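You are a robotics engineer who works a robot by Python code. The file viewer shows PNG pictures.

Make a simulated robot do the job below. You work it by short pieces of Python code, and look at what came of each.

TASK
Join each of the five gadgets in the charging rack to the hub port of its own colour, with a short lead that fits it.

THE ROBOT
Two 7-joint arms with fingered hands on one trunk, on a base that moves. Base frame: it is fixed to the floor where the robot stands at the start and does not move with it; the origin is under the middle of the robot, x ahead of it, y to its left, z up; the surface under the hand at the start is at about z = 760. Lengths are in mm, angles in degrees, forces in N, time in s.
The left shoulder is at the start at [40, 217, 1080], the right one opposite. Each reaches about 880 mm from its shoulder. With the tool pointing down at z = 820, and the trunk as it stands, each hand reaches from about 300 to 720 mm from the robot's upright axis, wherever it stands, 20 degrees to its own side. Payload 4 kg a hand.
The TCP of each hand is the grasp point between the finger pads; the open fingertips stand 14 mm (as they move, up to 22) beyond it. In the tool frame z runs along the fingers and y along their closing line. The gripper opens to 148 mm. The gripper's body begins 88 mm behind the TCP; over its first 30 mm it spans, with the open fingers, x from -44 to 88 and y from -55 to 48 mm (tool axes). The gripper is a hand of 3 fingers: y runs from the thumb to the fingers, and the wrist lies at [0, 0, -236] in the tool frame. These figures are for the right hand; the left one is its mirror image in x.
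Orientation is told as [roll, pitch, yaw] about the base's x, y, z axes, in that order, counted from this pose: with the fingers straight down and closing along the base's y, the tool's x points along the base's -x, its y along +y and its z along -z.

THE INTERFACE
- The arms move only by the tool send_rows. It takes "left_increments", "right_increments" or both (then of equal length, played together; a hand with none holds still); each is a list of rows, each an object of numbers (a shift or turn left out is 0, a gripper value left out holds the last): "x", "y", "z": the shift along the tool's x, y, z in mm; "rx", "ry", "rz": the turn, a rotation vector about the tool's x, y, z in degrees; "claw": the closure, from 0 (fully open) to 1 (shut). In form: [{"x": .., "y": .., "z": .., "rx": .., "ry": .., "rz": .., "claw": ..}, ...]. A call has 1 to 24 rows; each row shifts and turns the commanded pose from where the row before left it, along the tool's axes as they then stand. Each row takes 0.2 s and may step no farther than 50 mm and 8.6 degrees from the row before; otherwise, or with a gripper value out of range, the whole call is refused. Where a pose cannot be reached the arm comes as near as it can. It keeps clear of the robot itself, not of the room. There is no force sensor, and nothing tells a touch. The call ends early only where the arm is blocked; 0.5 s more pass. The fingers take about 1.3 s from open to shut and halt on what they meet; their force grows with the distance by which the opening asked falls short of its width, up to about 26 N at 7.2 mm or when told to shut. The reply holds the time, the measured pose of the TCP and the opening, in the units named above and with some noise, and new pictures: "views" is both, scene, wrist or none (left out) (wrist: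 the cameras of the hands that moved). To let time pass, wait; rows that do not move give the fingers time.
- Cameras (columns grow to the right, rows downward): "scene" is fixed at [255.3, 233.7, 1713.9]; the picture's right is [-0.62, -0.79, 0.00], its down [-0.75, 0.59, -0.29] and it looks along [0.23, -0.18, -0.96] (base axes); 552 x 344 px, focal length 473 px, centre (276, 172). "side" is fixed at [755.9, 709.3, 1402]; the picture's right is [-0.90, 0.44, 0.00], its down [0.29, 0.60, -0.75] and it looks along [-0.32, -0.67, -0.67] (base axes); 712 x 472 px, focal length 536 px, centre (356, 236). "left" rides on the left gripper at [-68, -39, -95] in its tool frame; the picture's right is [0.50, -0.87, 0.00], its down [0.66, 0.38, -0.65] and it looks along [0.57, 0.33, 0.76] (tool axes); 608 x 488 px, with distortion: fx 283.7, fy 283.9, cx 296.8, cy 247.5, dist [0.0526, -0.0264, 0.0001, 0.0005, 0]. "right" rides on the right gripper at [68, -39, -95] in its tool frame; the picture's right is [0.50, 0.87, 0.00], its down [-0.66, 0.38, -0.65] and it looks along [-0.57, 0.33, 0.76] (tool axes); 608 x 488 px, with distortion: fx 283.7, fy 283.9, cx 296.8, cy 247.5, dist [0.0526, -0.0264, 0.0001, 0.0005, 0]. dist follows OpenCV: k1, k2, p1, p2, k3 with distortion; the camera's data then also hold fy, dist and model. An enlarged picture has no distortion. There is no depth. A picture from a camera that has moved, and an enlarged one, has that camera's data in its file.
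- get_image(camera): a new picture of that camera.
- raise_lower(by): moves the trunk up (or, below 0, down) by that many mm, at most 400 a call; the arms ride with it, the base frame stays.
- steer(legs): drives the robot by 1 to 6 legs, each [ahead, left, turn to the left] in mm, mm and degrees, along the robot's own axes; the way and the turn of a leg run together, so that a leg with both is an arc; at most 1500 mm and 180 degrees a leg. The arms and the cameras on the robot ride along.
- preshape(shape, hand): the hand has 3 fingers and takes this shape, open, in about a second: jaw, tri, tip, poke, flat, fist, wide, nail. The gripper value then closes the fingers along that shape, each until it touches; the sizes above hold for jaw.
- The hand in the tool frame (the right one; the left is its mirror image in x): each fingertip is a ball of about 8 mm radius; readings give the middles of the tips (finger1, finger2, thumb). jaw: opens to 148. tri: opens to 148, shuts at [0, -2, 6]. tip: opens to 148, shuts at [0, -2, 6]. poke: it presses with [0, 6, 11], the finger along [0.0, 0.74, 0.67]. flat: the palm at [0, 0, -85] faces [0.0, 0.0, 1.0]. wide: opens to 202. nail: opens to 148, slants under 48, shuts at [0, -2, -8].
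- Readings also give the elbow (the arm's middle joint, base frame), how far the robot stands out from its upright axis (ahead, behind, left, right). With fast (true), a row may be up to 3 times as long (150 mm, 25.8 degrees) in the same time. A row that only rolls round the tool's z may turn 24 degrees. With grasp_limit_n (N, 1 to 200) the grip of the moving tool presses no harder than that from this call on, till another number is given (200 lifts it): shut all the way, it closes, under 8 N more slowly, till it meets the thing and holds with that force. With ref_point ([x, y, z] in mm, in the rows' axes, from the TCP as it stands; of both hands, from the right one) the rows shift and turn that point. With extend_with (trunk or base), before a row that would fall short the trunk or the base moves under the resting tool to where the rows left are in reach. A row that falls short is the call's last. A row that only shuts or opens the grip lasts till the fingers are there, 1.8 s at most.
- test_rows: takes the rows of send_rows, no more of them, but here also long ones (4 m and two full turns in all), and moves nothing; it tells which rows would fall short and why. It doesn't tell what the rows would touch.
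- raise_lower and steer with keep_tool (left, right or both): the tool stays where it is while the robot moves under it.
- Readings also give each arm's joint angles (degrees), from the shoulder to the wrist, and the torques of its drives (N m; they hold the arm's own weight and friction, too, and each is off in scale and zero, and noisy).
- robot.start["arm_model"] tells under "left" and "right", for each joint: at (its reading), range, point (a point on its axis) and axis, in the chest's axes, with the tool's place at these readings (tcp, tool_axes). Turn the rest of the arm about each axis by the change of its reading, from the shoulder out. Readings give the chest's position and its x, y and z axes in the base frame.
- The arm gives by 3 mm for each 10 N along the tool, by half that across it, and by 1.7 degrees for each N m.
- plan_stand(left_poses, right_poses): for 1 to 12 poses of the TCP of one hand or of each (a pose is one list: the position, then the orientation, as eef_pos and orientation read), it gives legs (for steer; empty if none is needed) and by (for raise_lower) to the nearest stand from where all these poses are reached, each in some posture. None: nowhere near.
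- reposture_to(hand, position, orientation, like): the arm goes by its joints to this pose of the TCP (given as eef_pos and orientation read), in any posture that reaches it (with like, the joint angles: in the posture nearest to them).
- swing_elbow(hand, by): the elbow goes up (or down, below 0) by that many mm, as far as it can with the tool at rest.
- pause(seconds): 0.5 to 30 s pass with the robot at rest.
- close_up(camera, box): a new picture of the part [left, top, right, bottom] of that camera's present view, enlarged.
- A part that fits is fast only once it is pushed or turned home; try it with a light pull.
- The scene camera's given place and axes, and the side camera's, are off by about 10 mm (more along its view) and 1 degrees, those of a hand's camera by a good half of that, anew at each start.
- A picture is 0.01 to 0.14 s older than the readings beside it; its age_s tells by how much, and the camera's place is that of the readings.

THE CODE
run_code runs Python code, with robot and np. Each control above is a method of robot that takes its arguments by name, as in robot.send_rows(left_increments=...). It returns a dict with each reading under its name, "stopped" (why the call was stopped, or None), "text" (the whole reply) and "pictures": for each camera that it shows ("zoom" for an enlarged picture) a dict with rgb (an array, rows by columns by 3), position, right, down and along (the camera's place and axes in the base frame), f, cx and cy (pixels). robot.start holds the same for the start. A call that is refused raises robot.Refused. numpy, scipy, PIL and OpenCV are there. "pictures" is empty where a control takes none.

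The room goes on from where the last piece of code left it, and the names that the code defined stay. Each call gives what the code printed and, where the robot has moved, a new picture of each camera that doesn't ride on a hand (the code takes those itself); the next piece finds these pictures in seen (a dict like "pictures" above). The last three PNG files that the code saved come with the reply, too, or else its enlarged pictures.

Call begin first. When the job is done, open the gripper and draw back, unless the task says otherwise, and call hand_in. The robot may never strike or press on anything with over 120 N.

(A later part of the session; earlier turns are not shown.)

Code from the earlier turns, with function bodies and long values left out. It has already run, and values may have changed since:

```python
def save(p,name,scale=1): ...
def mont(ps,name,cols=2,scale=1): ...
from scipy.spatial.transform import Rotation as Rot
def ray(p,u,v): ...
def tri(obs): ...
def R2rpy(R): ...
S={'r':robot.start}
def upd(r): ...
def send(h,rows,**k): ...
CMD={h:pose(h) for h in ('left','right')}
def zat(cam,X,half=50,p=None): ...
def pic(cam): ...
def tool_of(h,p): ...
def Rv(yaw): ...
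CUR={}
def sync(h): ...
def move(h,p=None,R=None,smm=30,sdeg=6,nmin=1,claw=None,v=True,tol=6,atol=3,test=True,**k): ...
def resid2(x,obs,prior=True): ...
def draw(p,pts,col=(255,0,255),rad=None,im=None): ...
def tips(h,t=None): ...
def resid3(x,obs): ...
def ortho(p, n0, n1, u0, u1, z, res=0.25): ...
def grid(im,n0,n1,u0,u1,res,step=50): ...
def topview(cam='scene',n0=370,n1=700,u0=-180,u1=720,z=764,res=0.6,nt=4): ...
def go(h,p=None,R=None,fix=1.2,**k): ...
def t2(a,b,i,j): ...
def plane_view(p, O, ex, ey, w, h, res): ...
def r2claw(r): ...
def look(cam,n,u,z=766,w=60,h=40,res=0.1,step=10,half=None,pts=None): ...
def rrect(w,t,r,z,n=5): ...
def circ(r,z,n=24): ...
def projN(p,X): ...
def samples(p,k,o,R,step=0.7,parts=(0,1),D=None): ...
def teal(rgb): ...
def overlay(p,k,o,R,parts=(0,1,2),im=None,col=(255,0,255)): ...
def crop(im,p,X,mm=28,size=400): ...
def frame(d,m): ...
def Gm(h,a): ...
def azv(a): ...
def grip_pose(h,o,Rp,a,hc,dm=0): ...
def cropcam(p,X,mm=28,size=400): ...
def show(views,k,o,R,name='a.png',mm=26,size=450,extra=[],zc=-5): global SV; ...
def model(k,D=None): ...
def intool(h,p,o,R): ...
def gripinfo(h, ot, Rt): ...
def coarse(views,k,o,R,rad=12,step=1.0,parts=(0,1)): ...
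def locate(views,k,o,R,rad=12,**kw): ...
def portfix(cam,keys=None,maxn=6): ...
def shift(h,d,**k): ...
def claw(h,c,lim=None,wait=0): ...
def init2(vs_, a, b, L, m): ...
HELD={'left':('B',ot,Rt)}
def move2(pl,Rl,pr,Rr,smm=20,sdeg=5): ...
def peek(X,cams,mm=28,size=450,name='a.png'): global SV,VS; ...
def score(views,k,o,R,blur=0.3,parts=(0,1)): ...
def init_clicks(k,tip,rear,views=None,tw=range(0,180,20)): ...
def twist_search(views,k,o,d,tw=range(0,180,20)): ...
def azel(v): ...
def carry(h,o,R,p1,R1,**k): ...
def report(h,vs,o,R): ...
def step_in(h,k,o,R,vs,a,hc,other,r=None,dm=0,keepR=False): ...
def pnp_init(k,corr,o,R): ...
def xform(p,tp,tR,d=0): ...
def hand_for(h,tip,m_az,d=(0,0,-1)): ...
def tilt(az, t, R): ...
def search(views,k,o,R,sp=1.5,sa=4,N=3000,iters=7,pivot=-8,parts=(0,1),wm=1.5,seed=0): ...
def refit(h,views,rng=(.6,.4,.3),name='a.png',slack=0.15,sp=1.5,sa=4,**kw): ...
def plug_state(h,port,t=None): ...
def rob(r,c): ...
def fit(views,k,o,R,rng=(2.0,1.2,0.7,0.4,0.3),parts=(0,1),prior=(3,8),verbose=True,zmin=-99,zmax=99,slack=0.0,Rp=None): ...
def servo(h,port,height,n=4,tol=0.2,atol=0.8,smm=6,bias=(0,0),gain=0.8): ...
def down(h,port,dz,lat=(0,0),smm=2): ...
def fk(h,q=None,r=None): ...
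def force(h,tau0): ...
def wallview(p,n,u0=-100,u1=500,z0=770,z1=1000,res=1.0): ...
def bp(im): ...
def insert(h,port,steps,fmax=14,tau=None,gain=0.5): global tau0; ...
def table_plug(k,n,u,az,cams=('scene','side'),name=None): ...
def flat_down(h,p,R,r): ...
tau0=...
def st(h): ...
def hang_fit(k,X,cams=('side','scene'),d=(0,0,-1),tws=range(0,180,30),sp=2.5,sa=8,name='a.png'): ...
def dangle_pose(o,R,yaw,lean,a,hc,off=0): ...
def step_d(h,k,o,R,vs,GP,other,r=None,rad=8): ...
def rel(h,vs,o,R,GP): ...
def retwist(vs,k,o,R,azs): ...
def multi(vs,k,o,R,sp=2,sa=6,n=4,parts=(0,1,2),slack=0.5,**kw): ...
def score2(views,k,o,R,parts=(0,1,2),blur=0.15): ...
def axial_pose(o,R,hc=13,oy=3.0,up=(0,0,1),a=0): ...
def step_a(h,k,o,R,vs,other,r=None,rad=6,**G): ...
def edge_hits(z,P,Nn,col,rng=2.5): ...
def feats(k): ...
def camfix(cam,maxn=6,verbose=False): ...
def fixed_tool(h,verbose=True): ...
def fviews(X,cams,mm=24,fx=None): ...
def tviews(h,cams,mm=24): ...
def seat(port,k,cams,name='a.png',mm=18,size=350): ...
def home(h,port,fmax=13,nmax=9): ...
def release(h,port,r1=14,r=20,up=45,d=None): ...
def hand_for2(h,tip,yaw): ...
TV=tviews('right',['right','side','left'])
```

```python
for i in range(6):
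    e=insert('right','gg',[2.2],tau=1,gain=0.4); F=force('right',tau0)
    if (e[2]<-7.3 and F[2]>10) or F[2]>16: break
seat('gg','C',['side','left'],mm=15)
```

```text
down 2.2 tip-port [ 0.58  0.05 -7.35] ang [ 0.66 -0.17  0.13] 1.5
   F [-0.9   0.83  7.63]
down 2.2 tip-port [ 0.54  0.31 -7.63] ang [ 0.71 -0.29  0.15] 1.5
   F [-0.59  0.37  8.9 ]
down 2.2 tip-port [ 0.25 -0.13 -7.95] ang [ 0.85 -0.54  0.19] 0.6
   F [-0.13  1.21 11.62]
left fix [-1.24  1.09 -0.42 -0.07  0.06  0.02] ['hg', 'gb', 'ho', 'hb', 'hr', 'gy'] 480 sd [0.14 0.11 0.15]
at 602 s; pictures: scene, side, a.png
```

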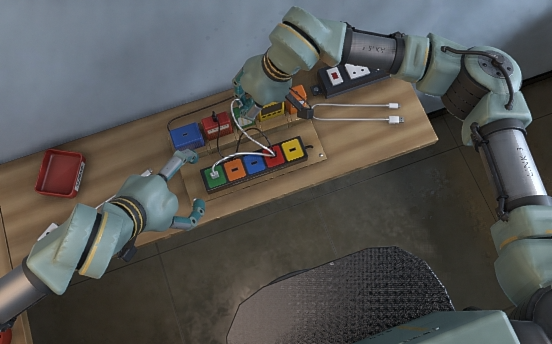

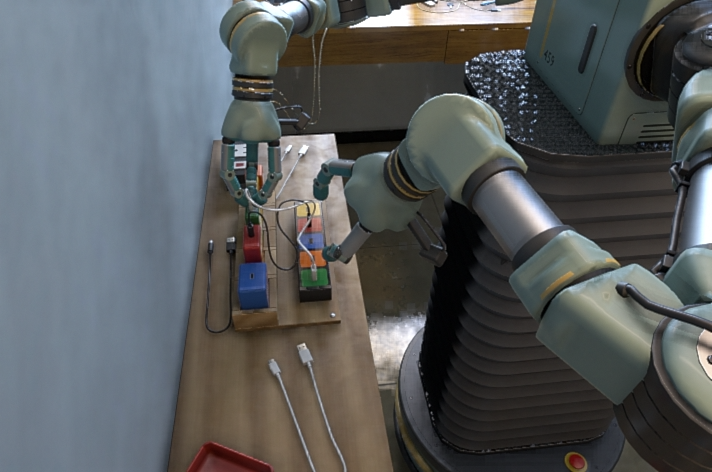

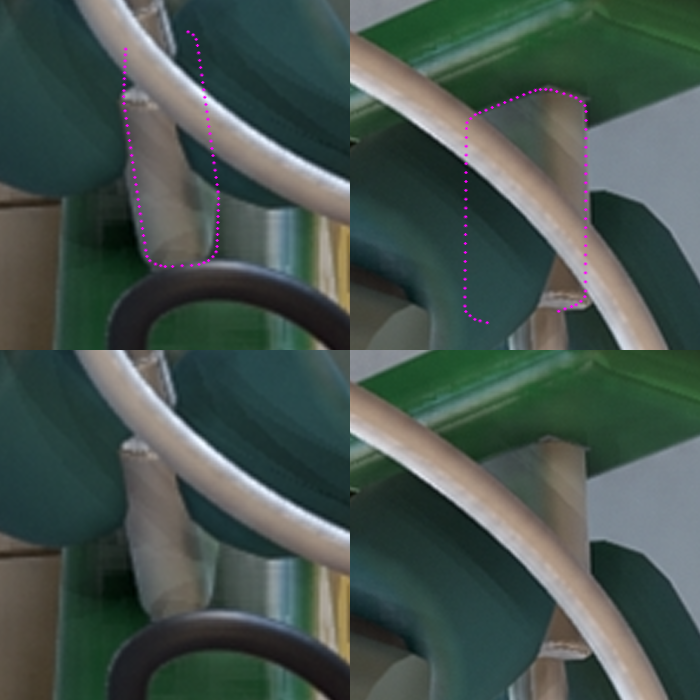

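```python
release('right','gg',r1=13,r=19,up=50,d=(0,-20,0))
go('right',(480,80,1020),tilt(80,20,Rv(20)),fix=8,v=False)
go('left',(400,520,1020),tilt(-50,20,Rv(160)),fix=8,v=False)
a=zat('side',(500,250,850),half=100); b=zat('scene',(500,250,850),half=75); c=zat('right',(490,260,840),half=130); d=zat('left',(490,260,840),half=110)
mont([a,b,c,d],'a.png')
```

```text
[-0.09  1.35  5.04]
right width 7.9 [[11.6, 6.9, 5.5], [-9.2, 4.7, 6.0], [-0.1, -6.9, 3.3]]
right width 23.4 [[17.5, 9.1, 5.7], [-17.2, 9.8, 6.0], [-0.4, -17.9, 4.9]]
at 613 s; pictures: scene, side, a.png
```

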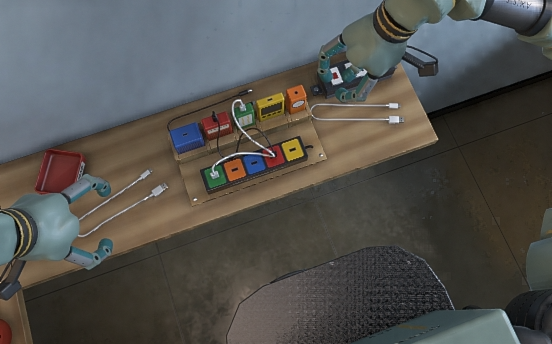

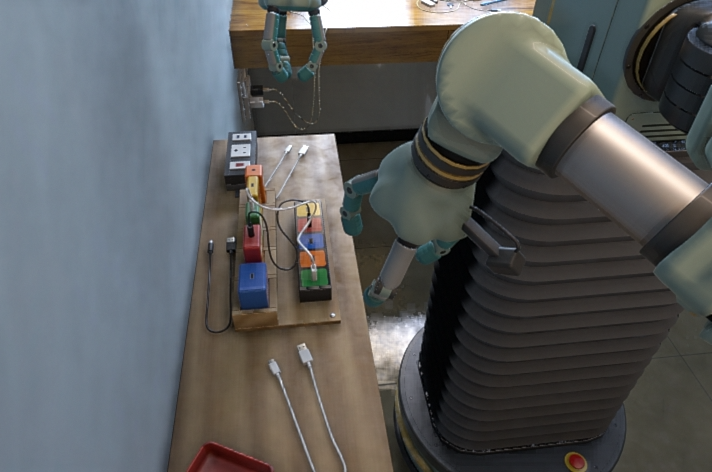

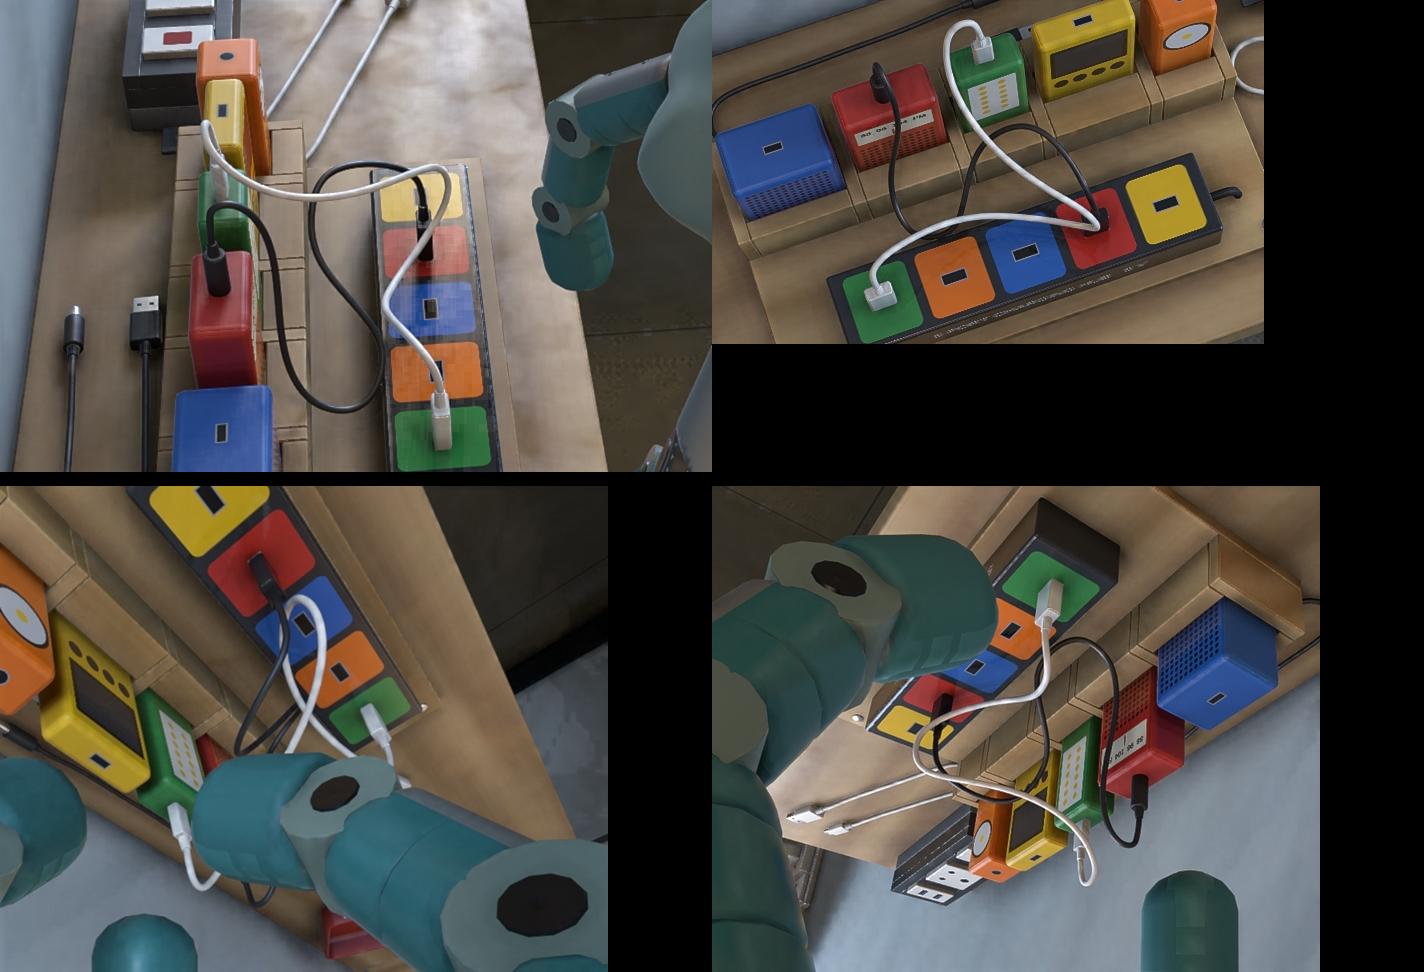

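```python
def trace(pa,la,pb,lb,n=400):
    """match two polylines by their rays"""
    def dense(l):
        l=np.array(l,float); s=np.r_[0,np.cumsum(np.linalg.norm(np.diff(l,axis=0),axis=1))]; t=np.linspace(0,s[-1],n); return np.stack([np.interp(t,s,l[:,0]),np.interp(t,s,l[:,1])],1)
    A,B=dense(la)[::8],dense(lb); ra=np.array([ray(pa,*x)[1] for x in A]); rb=np.array([ray(pb,*x)[1] for x in B]); d=pb['position']-pa['position']
    c=np.cross(ra[:,None],rb[None]); C=abs(c@d)/np.linalg.norm(c,axis=2); D=C.copy(); D[0]+=np.arange(n)*1.0; arg=np.zeros(C.shape,int)
    for i in range(1,len(A)):
        for j in range(n):
            lo=max(0,j-30); w=D[i-1,lo:j+1]+0.01*(j-np.arange(lo,j+1)-8)**2; k=w.argmin(); D[i,j]=C[i,j]+w[k]; arg[i,j]=lo+k
    j=(D[-1]+(n-1-np.arange(n))).argmin(); out=[]
    for i in range(len(A)-1,-1,-1): out.append(tri([(pa,*A[i]),(pb,*B[j])])[0]); j=arg[i,j]
    return np.array(out[::-1])
c3=trace(a,[(442,400),(437,375),(415,345),(392,320),(386,302),(395,275),(425,235),(445,200),(448,175),(438,167),(400,180),(350,194),(290,196),(245,185),(215,160),(205,135)],
 b,[(165,290),(162,270),(175,248),(205,230),(245,218),(290,216),(340,222),(375,228),(388,226),(375,210),(340,190),(295,160),(260,125),(238,85),(236,45),(248,25)])
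print(c3[::3].round())
```

```text
[[467. 327. 820.]
 [470. 326. 837.]
 [478. 317. 845.]
 [486. 295. 839.]
 [486. 265. 830.]
 [478. 241. 826.]
 [468. 221. 823.]
 [460. 212. 832.]
 [456. 205. 845.]
 [468. 216. 856.]
 [483. 228. 862.]
 [497. 240. 867.]
 [511. 247. 872.]
 [524. 252. 877.]
 [537. 255. 883.]
 [549. 253. 890.]
 [557. 248. 899.]]
at 613 s; pictures: none, as the robot has not moved
```

```python
claw('right',0.97,6)
go('right',(410,200,940),Rv(30),fix=8,v=False)
go('right',(415,250,860),Rv(30),fix=8,v=False)
go('right',(420,252,828),Rv(30),fix=2)
tau0=np.array(S['r']['right_joint torques'])
for p in [(455,252,828),(480,254,826),(503,256,822)]:
    move('right',p,smm=6,v=False); print(CUR['right'][0],force('right',tau0))
a=zat('side',(500,250,850),half=100)
move('right',(470,252,830),smm=8,v=False); move('right',(430,250,860),smm=10,v=False); go('right',(420,120,1000),Rv(30),fix=8,v=False)
c=zat('side',(500,250,850),half=100); b=zat('scene',(500,250,850),half=75)
mont([a,c,b],'a.png',scale=0.85)
```

```text
right width 2.8 [[9.0, 5.2, 5.9], [-8.8, 4.9, 5.4], [0.3, -9.9, 6.0]]
right at [420.1  253.68 828.78] err [0.1  1.68 0.78] [ 0.04  0.25 -0.03] j [79.5, 10.4, -94.7, 101.7, -133.7, 103.4, 119.7]
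[456.63 252.63 826.67] [ 0.49  0.57 -2.65]
[481.81 254.45 824.25] [ 0.18  0.76 -2.75]
[503.03 256.83 820.04] [-0.42  0.17 -1.09]
at 628 s; pictures: scene, side, a.png
```

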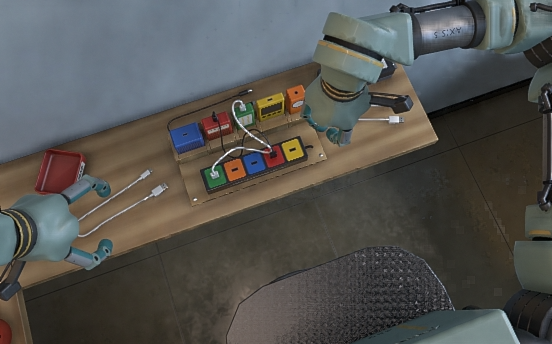

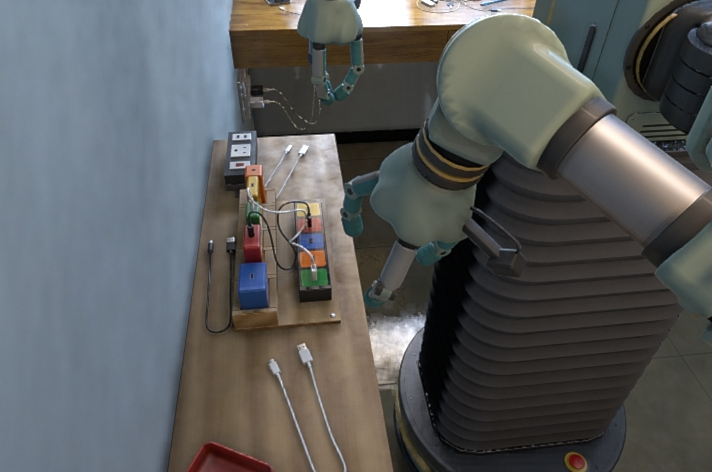

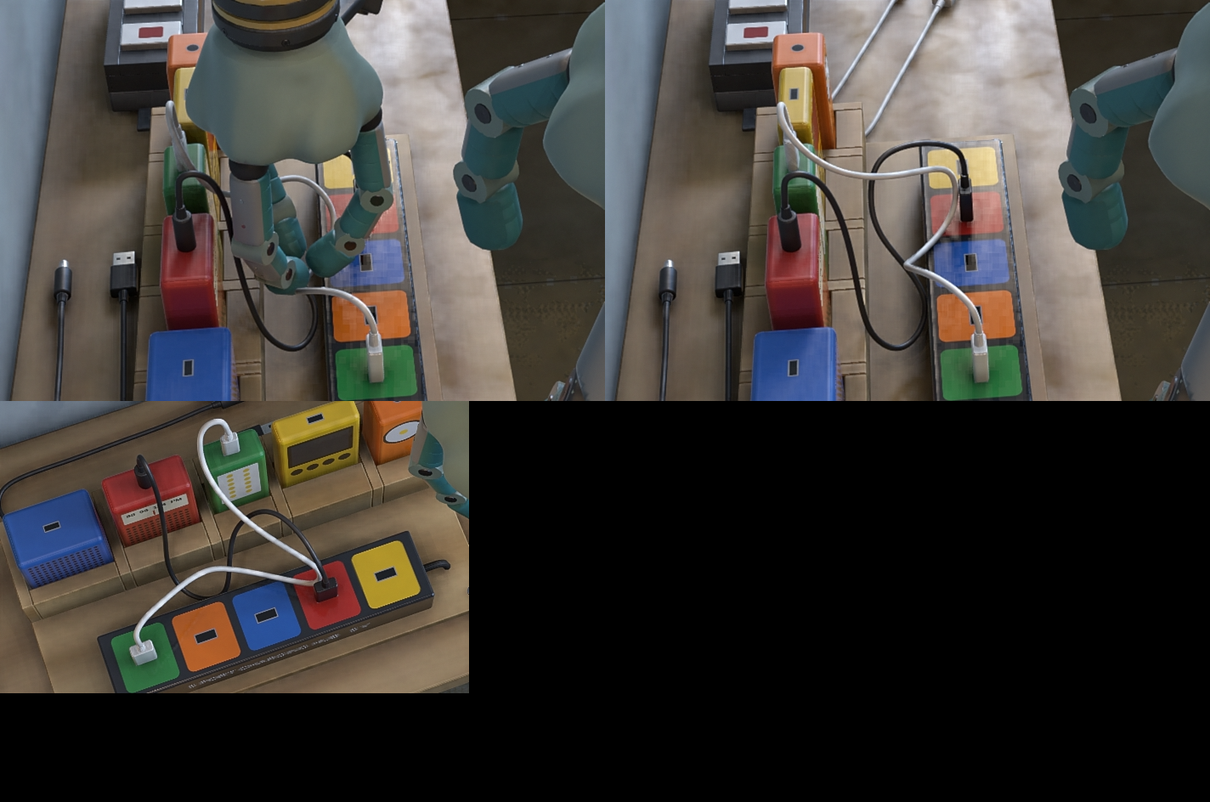

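```python
go('left',(330,640,1080),Rv(150),fix=8,v=False)
save(look('scene',505,470,766,w=130,h=100,res=0.2),'a.png')
```

```text
at 630 s; pictures: scene, side, a.png
```

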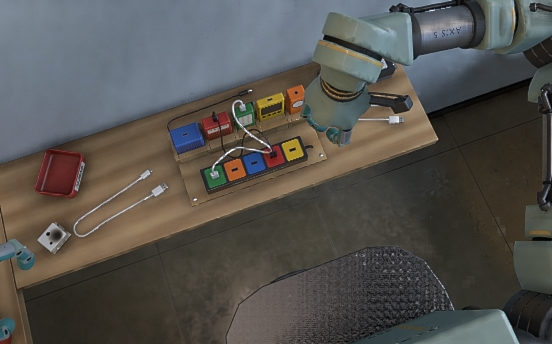

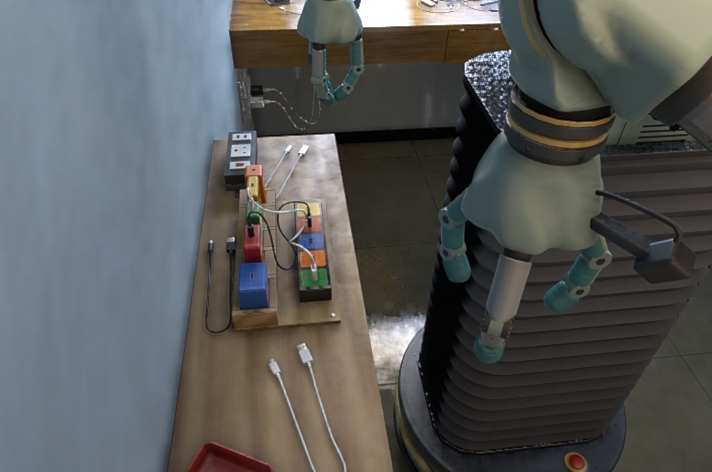

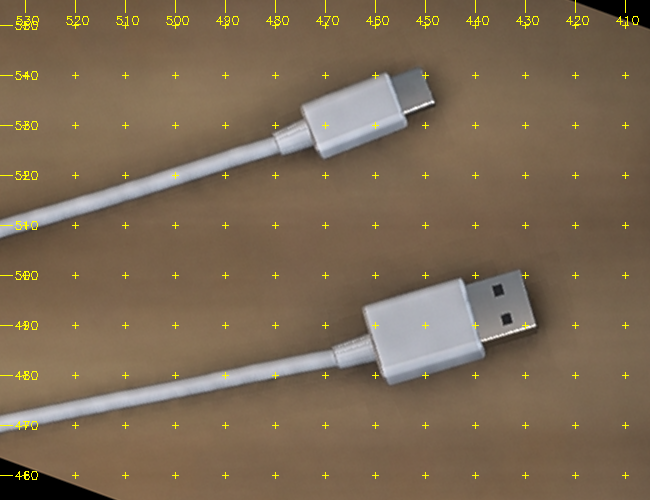

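```python
def flat_pick(h,oA,RA,yaw,side,fwd=6,other='side'):
    """side: +1 if the lone finger is on the plug's right (seen from above, looking to its tip)"""
    global tau0
    az=azel(RA[:,2])[0]; ax=azv(az); lat=azv(az+90)*side; cA=oA-RA[:,2]*10; pT=cA+ax*fwd+lat*2.5
    flat_down(h,pT,Rv(yaw),22)
    vs=peek(oA,[h],name=None,mm=40)
    o,R=fit(vs,'A',oA,RA,rng=(2,1.5,1,.6,.4),prior=(2,2)); tp,tR=tool_of(h,vs[0]); d=tp-(o-R[:,2]*10); print('tcp rel: along %.1f lat %.1f up %.1f'%(d@ax,d@lat,d[2]))
    sync(h); p=CMD[h][0]+ax*(fwd-d@ax)*0.8+lat*(2.8-d@lat)*0.8; tau0=None
    for z in (781,777,775,774):
        move(h,(p[0],p[1],z),smm=4,v=False)
        if tau0 is None: tau0=np.array(S['r'][h+'_joint torques'])
        print(CUR[h][0],force(h,tau0))
    a=zat(h,CUR[h][0],half=100)
    claw(h,1.0,5,wait=2)
    b=zat(h,CUR[h][0],half=100)
    move(h,CMD[h][0]+[0,0,22]-ax*3,smm=5,v=False); upd(robot.pause(seconds=1)); st(h)
    c=zat(h,CUR[h][0],half=100); d=zat(other,oA+[0,0,15],half=60)
    mont([a,b,c,d],'a.png',scale=0.7)
oA,RA=table_plug('A',489,450,-73)
az=azel(RA[:,2])[0]; yawL=az+240
go('left',(470,480,900),Rv(yawL),fix=8,v=False,sdeg=8)
flat_pick('left',oA,RA,yawL,+1)
```

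```text
search [ 0.06  0.11 -0.04  0.99 -0.03  1.95] 7.2
fit n [156, 156] inl [0.76, 0.65] sd [0.28 0.13 0.85 0.73 1.14 0.23] moved [0.1  0.49 0.16] [ 0.41  1.8  -0.61] ('off', [[0.1, -0.0, 0.0]])
A body centre [489.26 450.58 764.62] d [-73.7  -1.9] m [-84.   88.1]
left width 26.9 [[-19.3, 10.6, 5.4], [17.9, 10.2, 7.0], [0.5, -21.3, 6.4]]
left at [493.21 445.32 789.13] err [-0.12 -0.2   2.13] [ 0.07 -0.1   0.08] j [69.2, 41.3, -82.9, 99.4, -139.4, 103.6, 101.8]
fit n [160] inl [0.98] sd [0.27 0.3  0.59 0.81 0.93 0.28] moved [0.05 0.05 0.46] [1.21 0.04 0.66] 
tcp rel: along 6.2 lat 2.4 up 23.8
[494.47 445.86 779.31] [-0. -0. -0.]
[495.16 445.44 775.  ] [ 0.08 -0.14  0.61]
[493.06 443.92 774.93] [ 0.53 -0.87 -0.12]
[494.9  444.53 774.19] [ 0.27 -0.33  2.3 ]
left width 18.3 [[-15.3, 9.7, 5.4], [10.5, 4.4, 3.8], [0.0, -15.5, 4.9]]
left 17.0 [[-14.2, 7.0, 4.7], [11.3, 3.9, 4.2], [-0.3, -14.4, 3.7]]
at 647 s; pictures: scene, side, a.png
```

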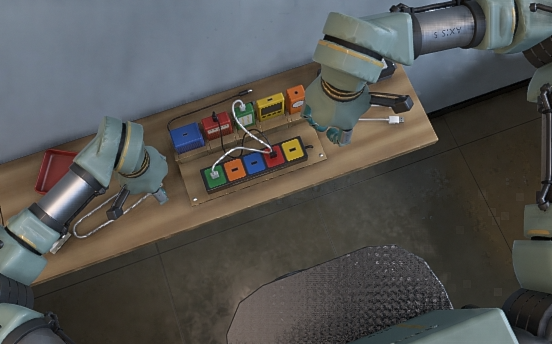

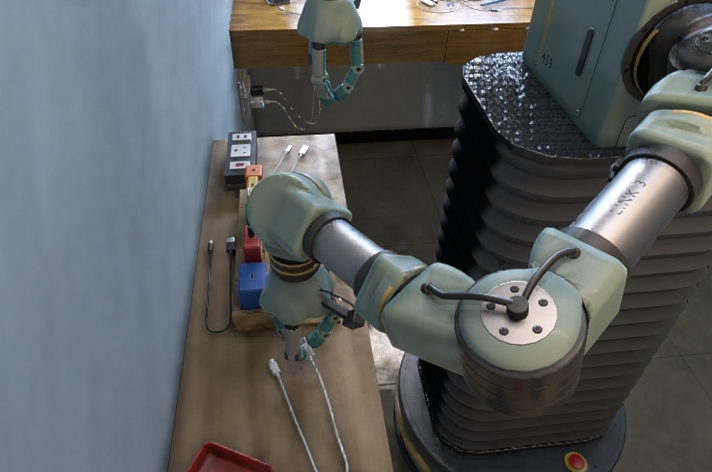

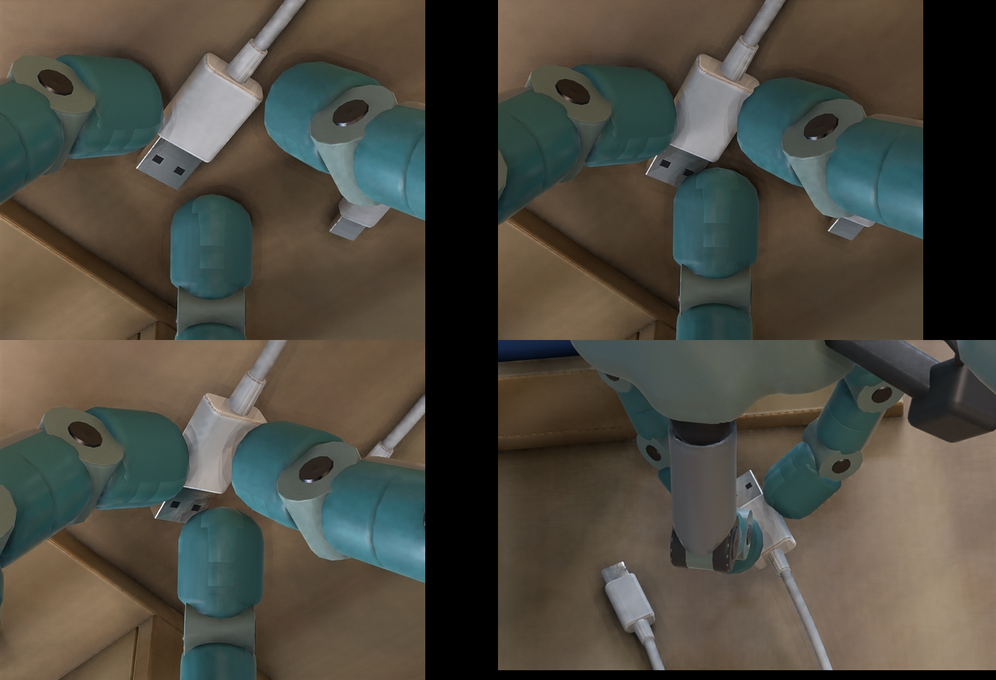

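```python
RL=Rv(yawL)
move('left',(495,480,900),tilt(-74,15,RL),smm=10,sdeg=3,tol=10,v=False); st('left')
move('left',(500,520,1060),tilt(-74,30,RL),smm=12,sdeg=3,tol=10,v=False); st('left')
move('left',(500,500,1200),tilt(-74,38,RL),smm=12,sdeg=3,tol=10,v=False); st('left')
a=pic('side')
go('left',(490,440,1335),tilt(-85,40,Rv(130)),smm=10,sdeg=3,fix=8,v=False)
go('left',(470,385,1345),tilt(-92,42,Rv(88)),smm=10,sdeg=3,fix=8); st('left')
claw('right',r2claw(38))
go('right',(470,160,1030),tilt(85,15,Rv(0)),fix=8,v=False)
upd(robot.pause(seconds=6))
a=zat('side',(510,360,1000),half=110); b=zat('scene',(510,360,970),half=60)
mont([a,b],'a.png')
```

```text
left 17.0 [[-14.2, 7.0, 4.7], [11.3, 3.9, 4.2], [-0.1, -12.6, 3.7]]
left 17.7 [[-14.2, 7.0, 4.7], [11.3, 3.9, 4.2], [-0.1, -12.6, 3.7]]
left 17.3 [[-13.4, 8.1, 5.2], [11.3, 3.9, 4.2], [-0.1, -12.6, 3.7]]
left at [ 468.64  384.03 1344.85] err [-1.36 -0.97 -0.15] [-0.16  0.06  0.02] j [118.5, 36.5, -64.8, 67.1, -96.6, 132.7, 7.3]
left 17.0 [[-12.8, 6.4, 5.5], [11.3, 3.9, 4.2], [-0.1, -12.6, 3.7]]
right width 58.9 [[33.3, 19.2, 5.5], [-33.3, 19.0, 6.3], [0.3, -38.7, 6.2]]
at 674 s; pictures: scene, side, a.png
```

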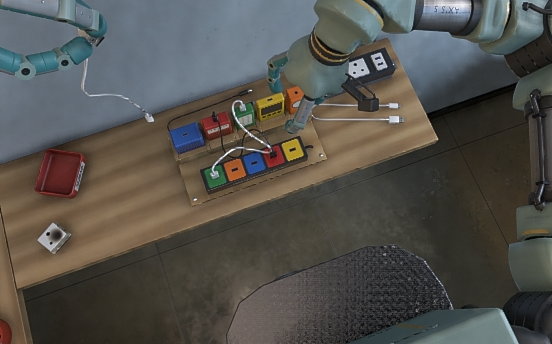

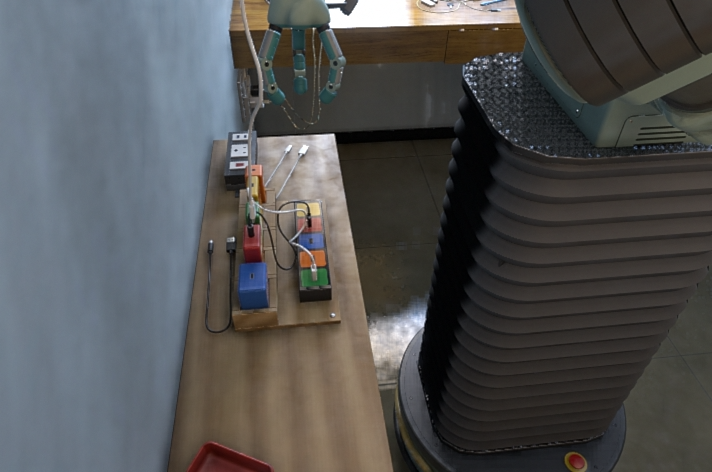

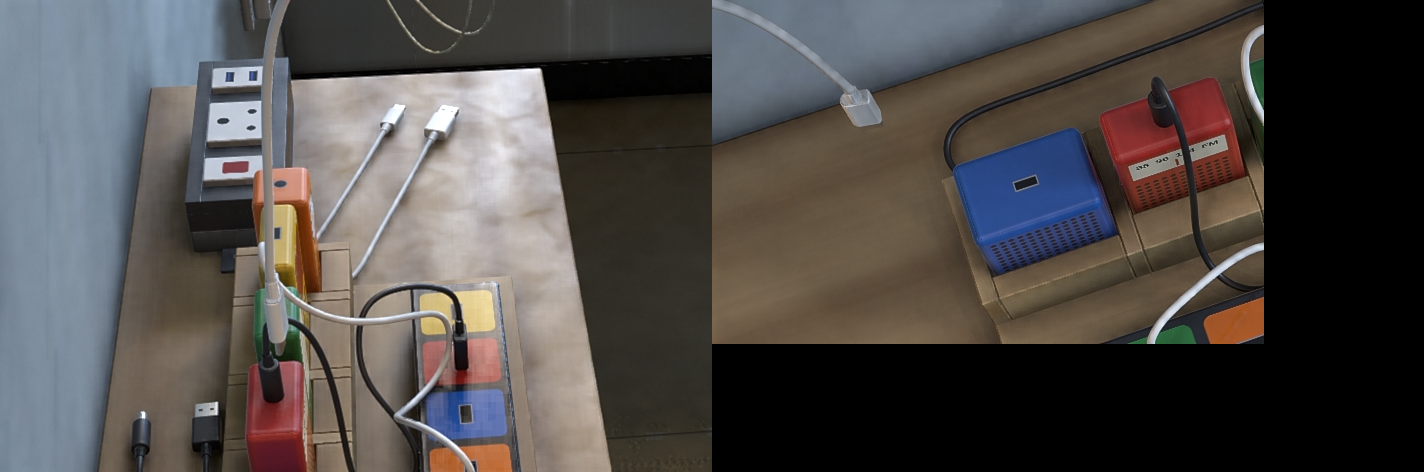

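```python
X,e=tri([(a,277,325),(b,862-712,109)]); print(X,e)
o,R=hang_fit('C',X,tws=[0,30,150],name=None)
sync('left'); p0=CMD['left'][0]; move('left',p0+[-15,-35,0],smm=4,v=False); o=o+CUR['left'][0]-p0
wz=azel(R[:,0])[0]%180; print('width az',wz)
GP=dict(yaw=wz-90,lean=wz+180,a=21,hc=13)
pg,Rg=dangle_pose(o,R,**GP)
go('right',pg+azv(GP['lean'])*55,Rg,smm=15)
upd(robot.pause(seconds=3))
vs=peek(o,['right','side'],name=None)
o,R=locate(vs,'C',o,R,rad=6,slack=0.7); o,R=multi(vs,'C',o,R,n=2,sp=1,sa=8); rel('right',vs,o,R,GP); show(vs,'C',o,R,size=400)
```

```text
[541.   394.3  986.28] [0.75, 0.75]
[(10.4, 150), (10.3, 0), (7.3, 30)]
fit n [94, 95] inl [0.91, 0.55] sd [0.07 0.53 0.46 0.58 0.31 0.78] moved [ 0.01 -0.01 -0.01] [ 0.13 -0.04  0.13] ('off', [[0.1, -0.0, 0.0]])
o [540.21 394.12 981.38] d [ 87.7 -89. ] m [171.3   0.1] w [-98.7  -1. ]
width az 81.3
right at [517.15 301.01 998.31] err [-0.34 -1.32  0.12] [-0.09  0.36 -0.04] j [87.2, 11.7, -73.5, 87.9, -123.0, 102.3, 142.4]
coarse [ 0. -2.  1.] 6.5
fit n [100, 72] inl [0.67, 0.6] sd [0.33 0.43 0.37 0.75 0.42 0.82] moved [0.25 0.35 0.5 ] [ 0.16  0.1  -6.57] ('off', [[-0.3, 0.1, -0.1]])
[4.97, 4.79]
hand centre - goal: lean 55.5 side -0.8 up -1.0 width az [-105.2    0.9]
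at 684 s; pictures: scene, side, a.png
```

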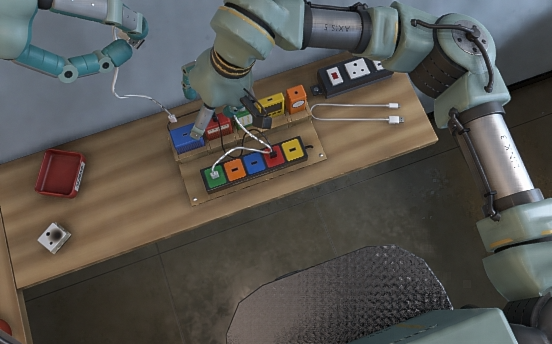

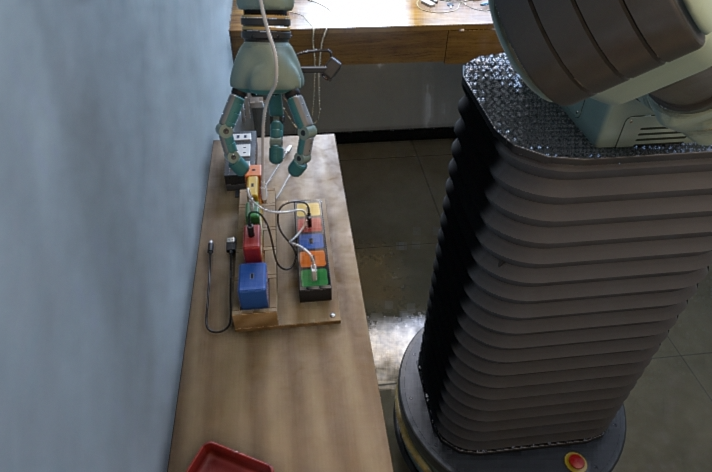

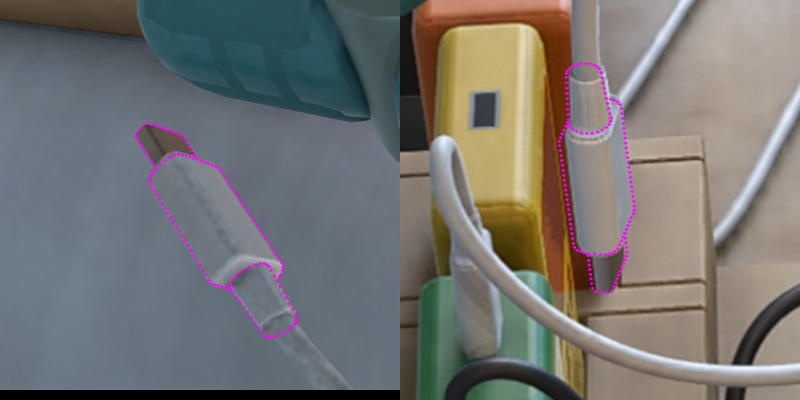

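```python
def step_d(h,k,o,R,vs,GP,other,r=None,rad=6,tw=(-25,0,25)):
    pg,Rg=dangle_pose(o,R,**GP); CMD[h]=tool_of(h,vs[0])
    move(h,pg,Rg,smm=6,sdeg=2,v=False)
    if r: send(h,[{'claw':r2claw(r)}])
    upd(robot.pause(seconds=2))
    vs=peek(o,[h]+other,name=None,mm=30)
    o=coarse(vs,k,o,R,rad); c=[]
    for t in (tw if k!='B' else [0]):
        oo,RR=multi(vs,k,o,R@Rot.from_rotvec([0,0,np.radians(t)]).as_matrix(),n=1,sp=1.2,sa=5); c.append((score2(vs,k,oo,RR),oo,RR))
    _,o,R=max(c,key=lambda c:c[0]); print('d',azel(R[:,2])); rel(h,vs,o,R,GP); show(vs,k,o,R,size=400)
    return o,R,vs
GP=dict(yaw=-12,lean=258,a=20,hc=13)
o,R,vs=step_d('right','C',o,R,vs,GP,['side'],r=22)
```

```text
coarse [0. 1. 1.] 7.0
[4.67]
[5.04]
[4.87]
d [ 73.6 -89.5]
hand centre - goal: lean 0.3 side -1.2 up 0.3 width az [-100.8   -0.5]
at 690 s; pictures: scene, side, a.png
```

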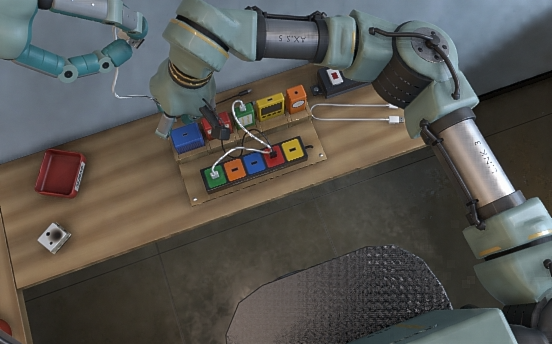

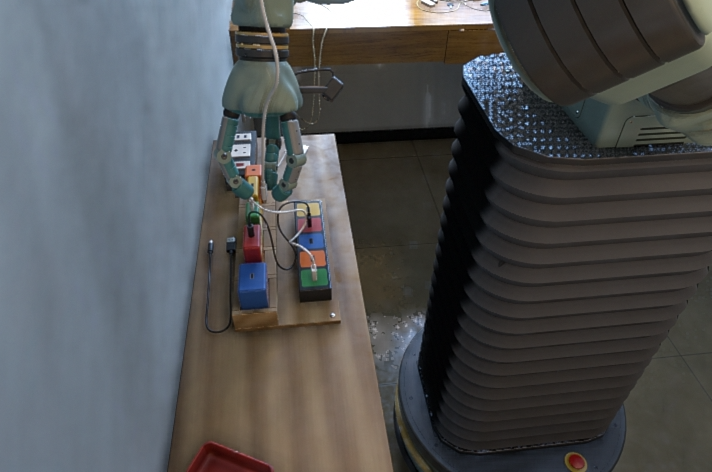

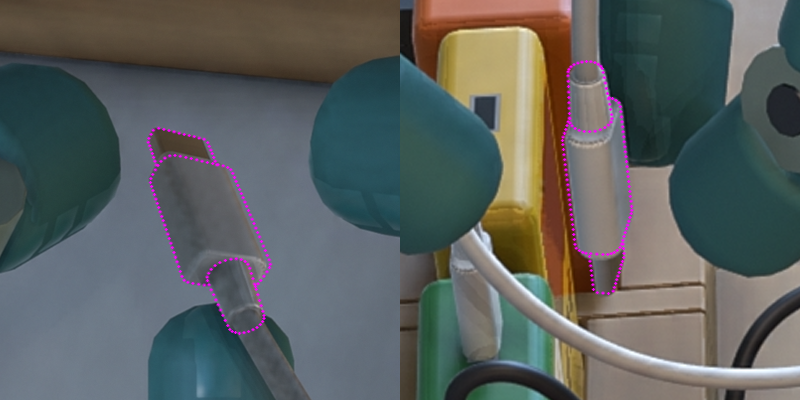

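```python
shift('right',azv(348)*1.0+azv(258)*1.0+[0,0,-1.0])
claw('right',1.0,6,wait=3); claw('right',1.0,15,wait=3)
vs=peek(o,['right','side'],mm=22,name=None)
tp,tR=tool_of('right',vs[0])
o1,R1=multi(vs,'C',o+azv(78)*4,R,sp=1.5,sa=4,n=4)
ot,Rt=report('right',vs,o1,R1); print(gripinfo('right',ot,Rt),Rt[:,2]); show(vs,'C',o1,R1,size=400,mm=22)
HELD['right']=('C',ot,Rt)
```

```text
right width 6.9 [[8.7, 4.7, 5.3], [-8.9, 4.3, 4.5], [0.4, -8.5, 4.6]]
right width 6.3 [[8.6, 4.4, 4.8], [-8.2, 3.9, 4.9], [0.1, -8.0, 2.7]]
[2.45, 2.11, 2.1, 2.03]
o [526.95 356.16 982.69] d [ 79.1 -89.4] m [167.2   0. ] | tool [-0.06 -3.97 16.94] rot [ 19.16   4.99 -28.76] | tips mid [  0.46   0.22 -13.43]
[[ -3.67   8.72 -14.24]
 [ -3.51  -8.08 -13.98]
 [  8.57   0.02 -12.06]] [ 0.   -0.34  0.94]
at 694 s; pictures: scene, side, a.png
```

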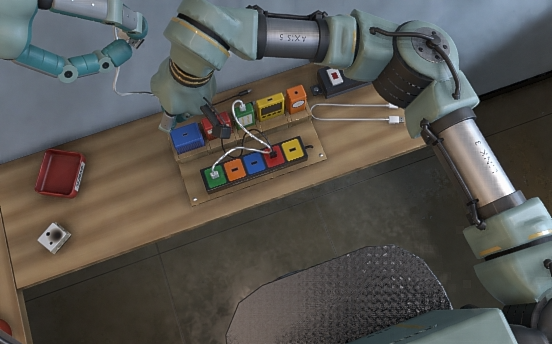

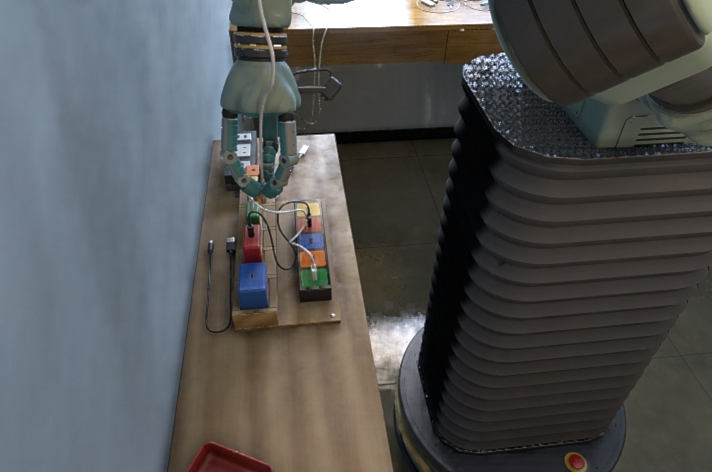

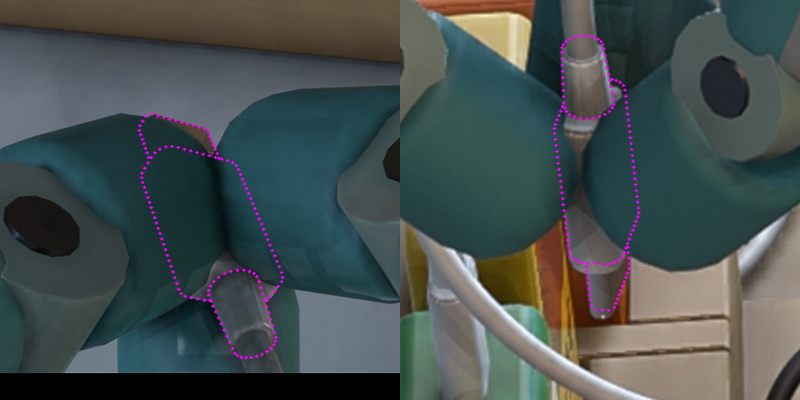

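```python
move2((480,430,1250),tilt(-92,35,Rv(100)),(495,220,1080),tilt(87,10,Rv(0)),smm=15)
move2((480,430,1140),tilt(-92,30,Rv(120)),(480,220,1275),Rv(0),smm=15)
go('left',(485,370,1055),tilt(-92,30,Rv(130)),smm=15,fix=8,v=False)
claw('left',r2claw(38),wait=2)
go('left',(460,460,1070),tilt(-85,30,Rv(160)),smm=15,fix=8,v=False)
upd(robot.pause(seconds=6))
a=zat('left',(485,270,975),half=90); b=zat('scene',(480,270,975),half=60)
mont([a,b],'b.png')
```

```text
left [ 479.11  429.92 1250.14] j [111.5, 44.6, -68.3, 78.6, -99.6, 129.7, 16.1] 16.1
right [ 495.45  219.24 1077.95] j [102.0, 17.8, -78.9, 89.8, -115.2, 116.1, 126.5] 6.2
left [ 480.3   430.12 1140.61] j [96.7, 48.9, -64.0, 93.5, -103.8, 121.1, 42.8] 16.6
right [ 478.92  219.87 1277.65] j [131.9, 3.7, -95.7, 56.4, -107.9, 141.6, 92.0] 5.3
left width 60.0 [[-32.0, 18.3, 6.1], [33.0, 19.3, 5.8], [0.9, -38.3, 6.0]]
at 714 s; pictures: scene, side, b.png
```

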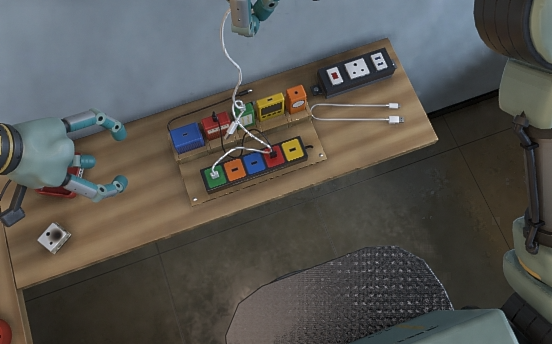

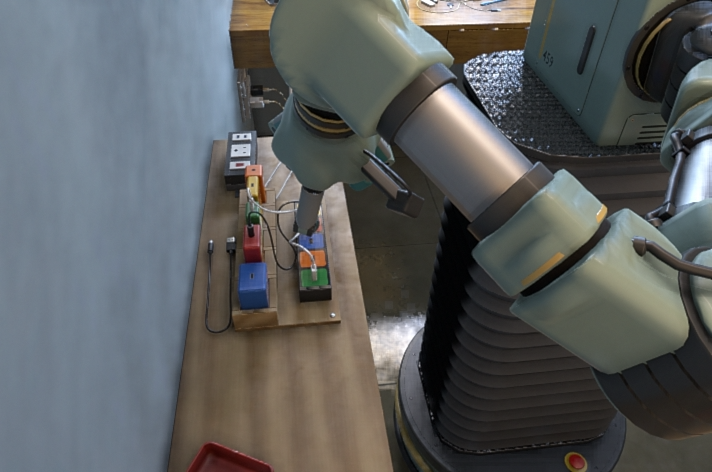

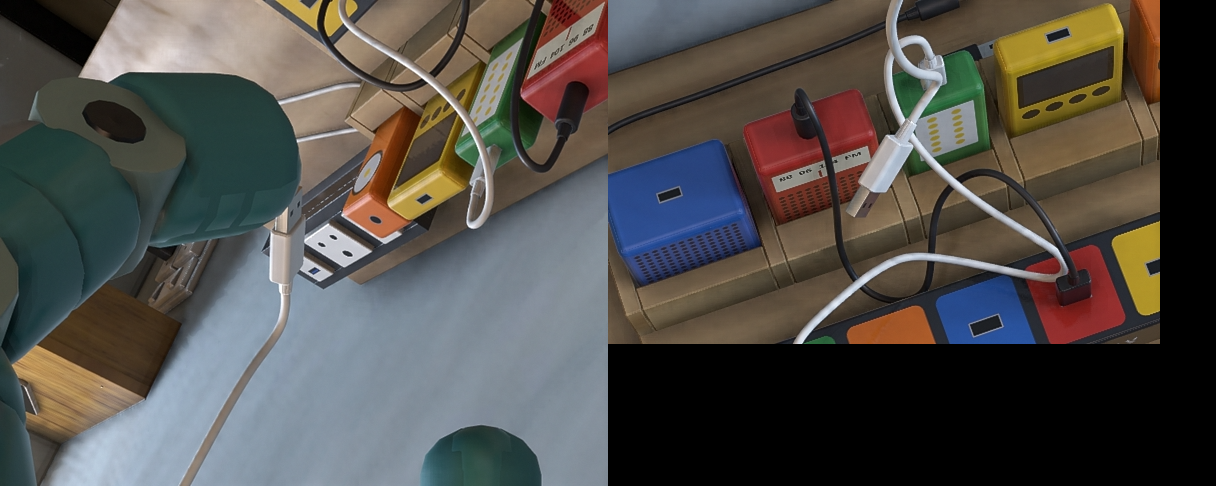

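```python
SV=[a,b]; VS=[a,b]
o,R=init_clicks('A',{0:(288,188),1:(249,212)},{0:(286,282),1:(292,137)},tw=range(0,180,30))
print(o,'d',azel(R[:,2]),'m',azel(R[:,1]),'w',azel(R[:,0]))
turn=(285-azel(R[:,2])[0])%360; print(turn)
o,R=carry('right',o,R,(485,240,1295),Rv(turn/2),smm=10,sdeg=6,fix=8,v=False)
o,R=carry('right',o,R,(470,240,1300),Rv(turn),smm=10,sdeg=6,fix=8)
upd(robot.pause(seconds=6)); print(o,azel(R[:,2]))
vs=peek(o,['left','scene'],mm=40,size=400,name=None)
o,R=locate(vs,'A',o,R,rad=12,slack=0.7); o,R=multi(vs,'A',o,R,n=2); print(o,'d',azel(R[:,2]),'m',azel(R[:,1]),'w',azel(R[:,0])); show(vs,'A',o,R,size=400)
```

```text
[470.06 284.51 968.82] [0.89, 0.89] [487.04 261.14 987.11] [0.86, 0.86] 34.18873961469869
[(np.float64(8.7), 60), (np.float64(8.7), 30), (np.float64(8.7), 0), (np.float64(4.0), 90)]
fit n [116, 122] inl [0.85, 0.8] sd [0.18 0.66 0.39 0.69 0.51 0.35] moved [-0.    0.06 -0.04] [ 0.09  0.22 -0.32] ('off', [[0.0, -0.1, 0.0]])
[475.99 276.58 975.6 ] d [124.  -24.6] m [34.2  0.4] w [125.2  65.4]
161.0
right at [ 469.09  239.62 1298.49] err [-0.91 -0.38 -1.51] [-0.22  0.17  0.09] j [138.7, -1.9, -108.1, 49.1, -94.6, 139.4, -73.4]
[453.29 185.12 996.59] [-75.  -24.6]
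coarse [-4.  3.  1.] 8.9
fit n [127, 145] inl [0.95, 0.87] sd [0.1  0.72 0.28 0.42 0.41 0.26] moved [ 0.32 -0.79 -0.86] [ 2.44  0.55 -0.46] ('off', [[-0.1, -0.2, -0.0]])
[6.12, 6.07]
[449.59 187.64 996.96] d [-77.  -24.7] m [-166.5    1.1] w [-74.   65.3]
at 727 s; pictures: scene, side, a.png
```

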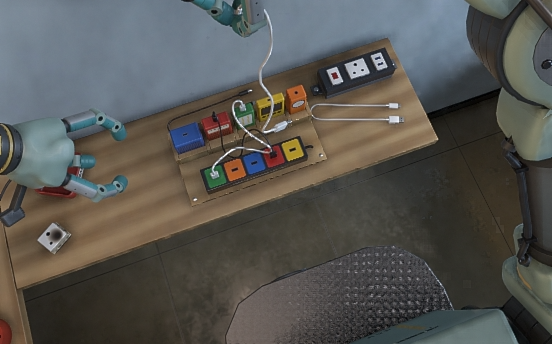

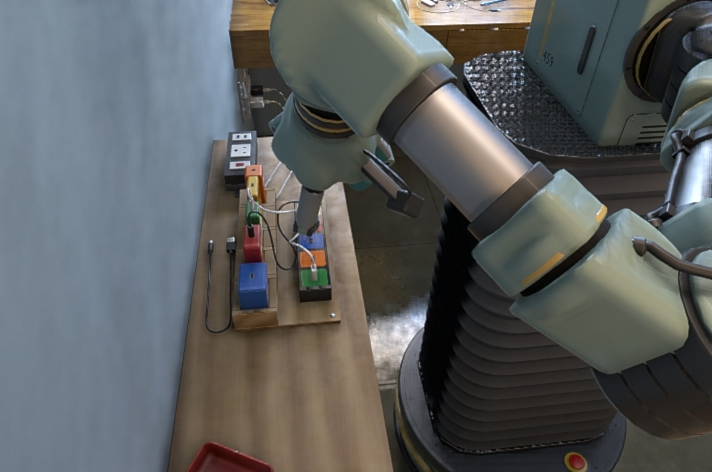

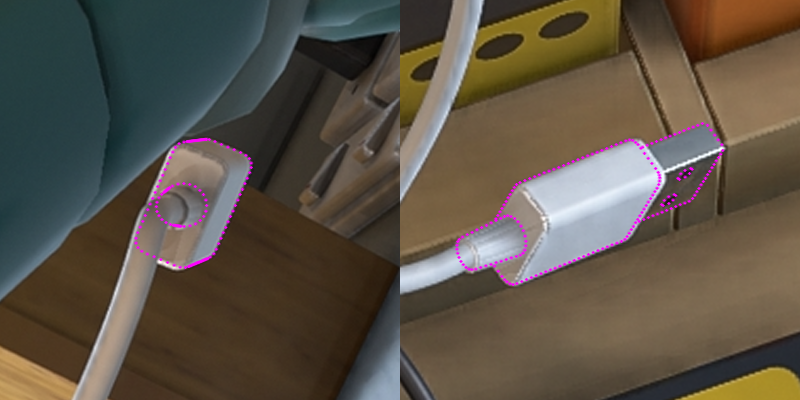

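```python
pg,Rg=axial_pose(o,R,hc=14.5); print(pg,R2rpy(Rg))
go('left',(420,350,1060),tilt(-77,55,Rv(190)),smm=20,fix=8,v=False)
go('left',pg-Rg[:,2]*55,Rg,smm=15)
vs=peek(o,['left','scene'],name=None)
o,R=locate(vs,'A',o,R,rad=5,slack=0.7)
o,R,vs=step_a('left','A',o,R,vs,['scene'],r=22,hc=14.5)
```

```text
[ 445.06  206.99 1002.79] [  65.32   -1.13 -166.49]
left at [ 435.3   257.51 1025.1 ] err [ 1.48  1.82 -0.65] [-0.08 -0.34 -0.33] j [48.1, 42.9, -40.5, 128.0, -112.6, 66.0, 153.1]
coarse [ 1. -2.  0.] 7.7
fit n [169, 152] inl [0.81, 0.7] sd [0.31 0.48 0.13 0.2  0.37 0.23] moved [0.76 0.6  0.62] [ 0.52 -0.4   1.01] ('off', [[-1.1, -0.5, -0.3]])
coarse [-1.  1.  1.] 7.6
fit n [155, 140] inl [0.86, 0.73] sd [0.33 0.39 0.08 0.22 0.44 0.27] moved [ 1.29 -1.12 -0.14] [-0.26 -0.14  0.02] ('off', [[-1.6, -0.3, -0.6]])
[4.17, 4.11]
goal in tool axes [-1.68 -0.94 -2.26] [-0.03  0.19 -0.58]
at 738 s; pictures: scene, side, a.png
```

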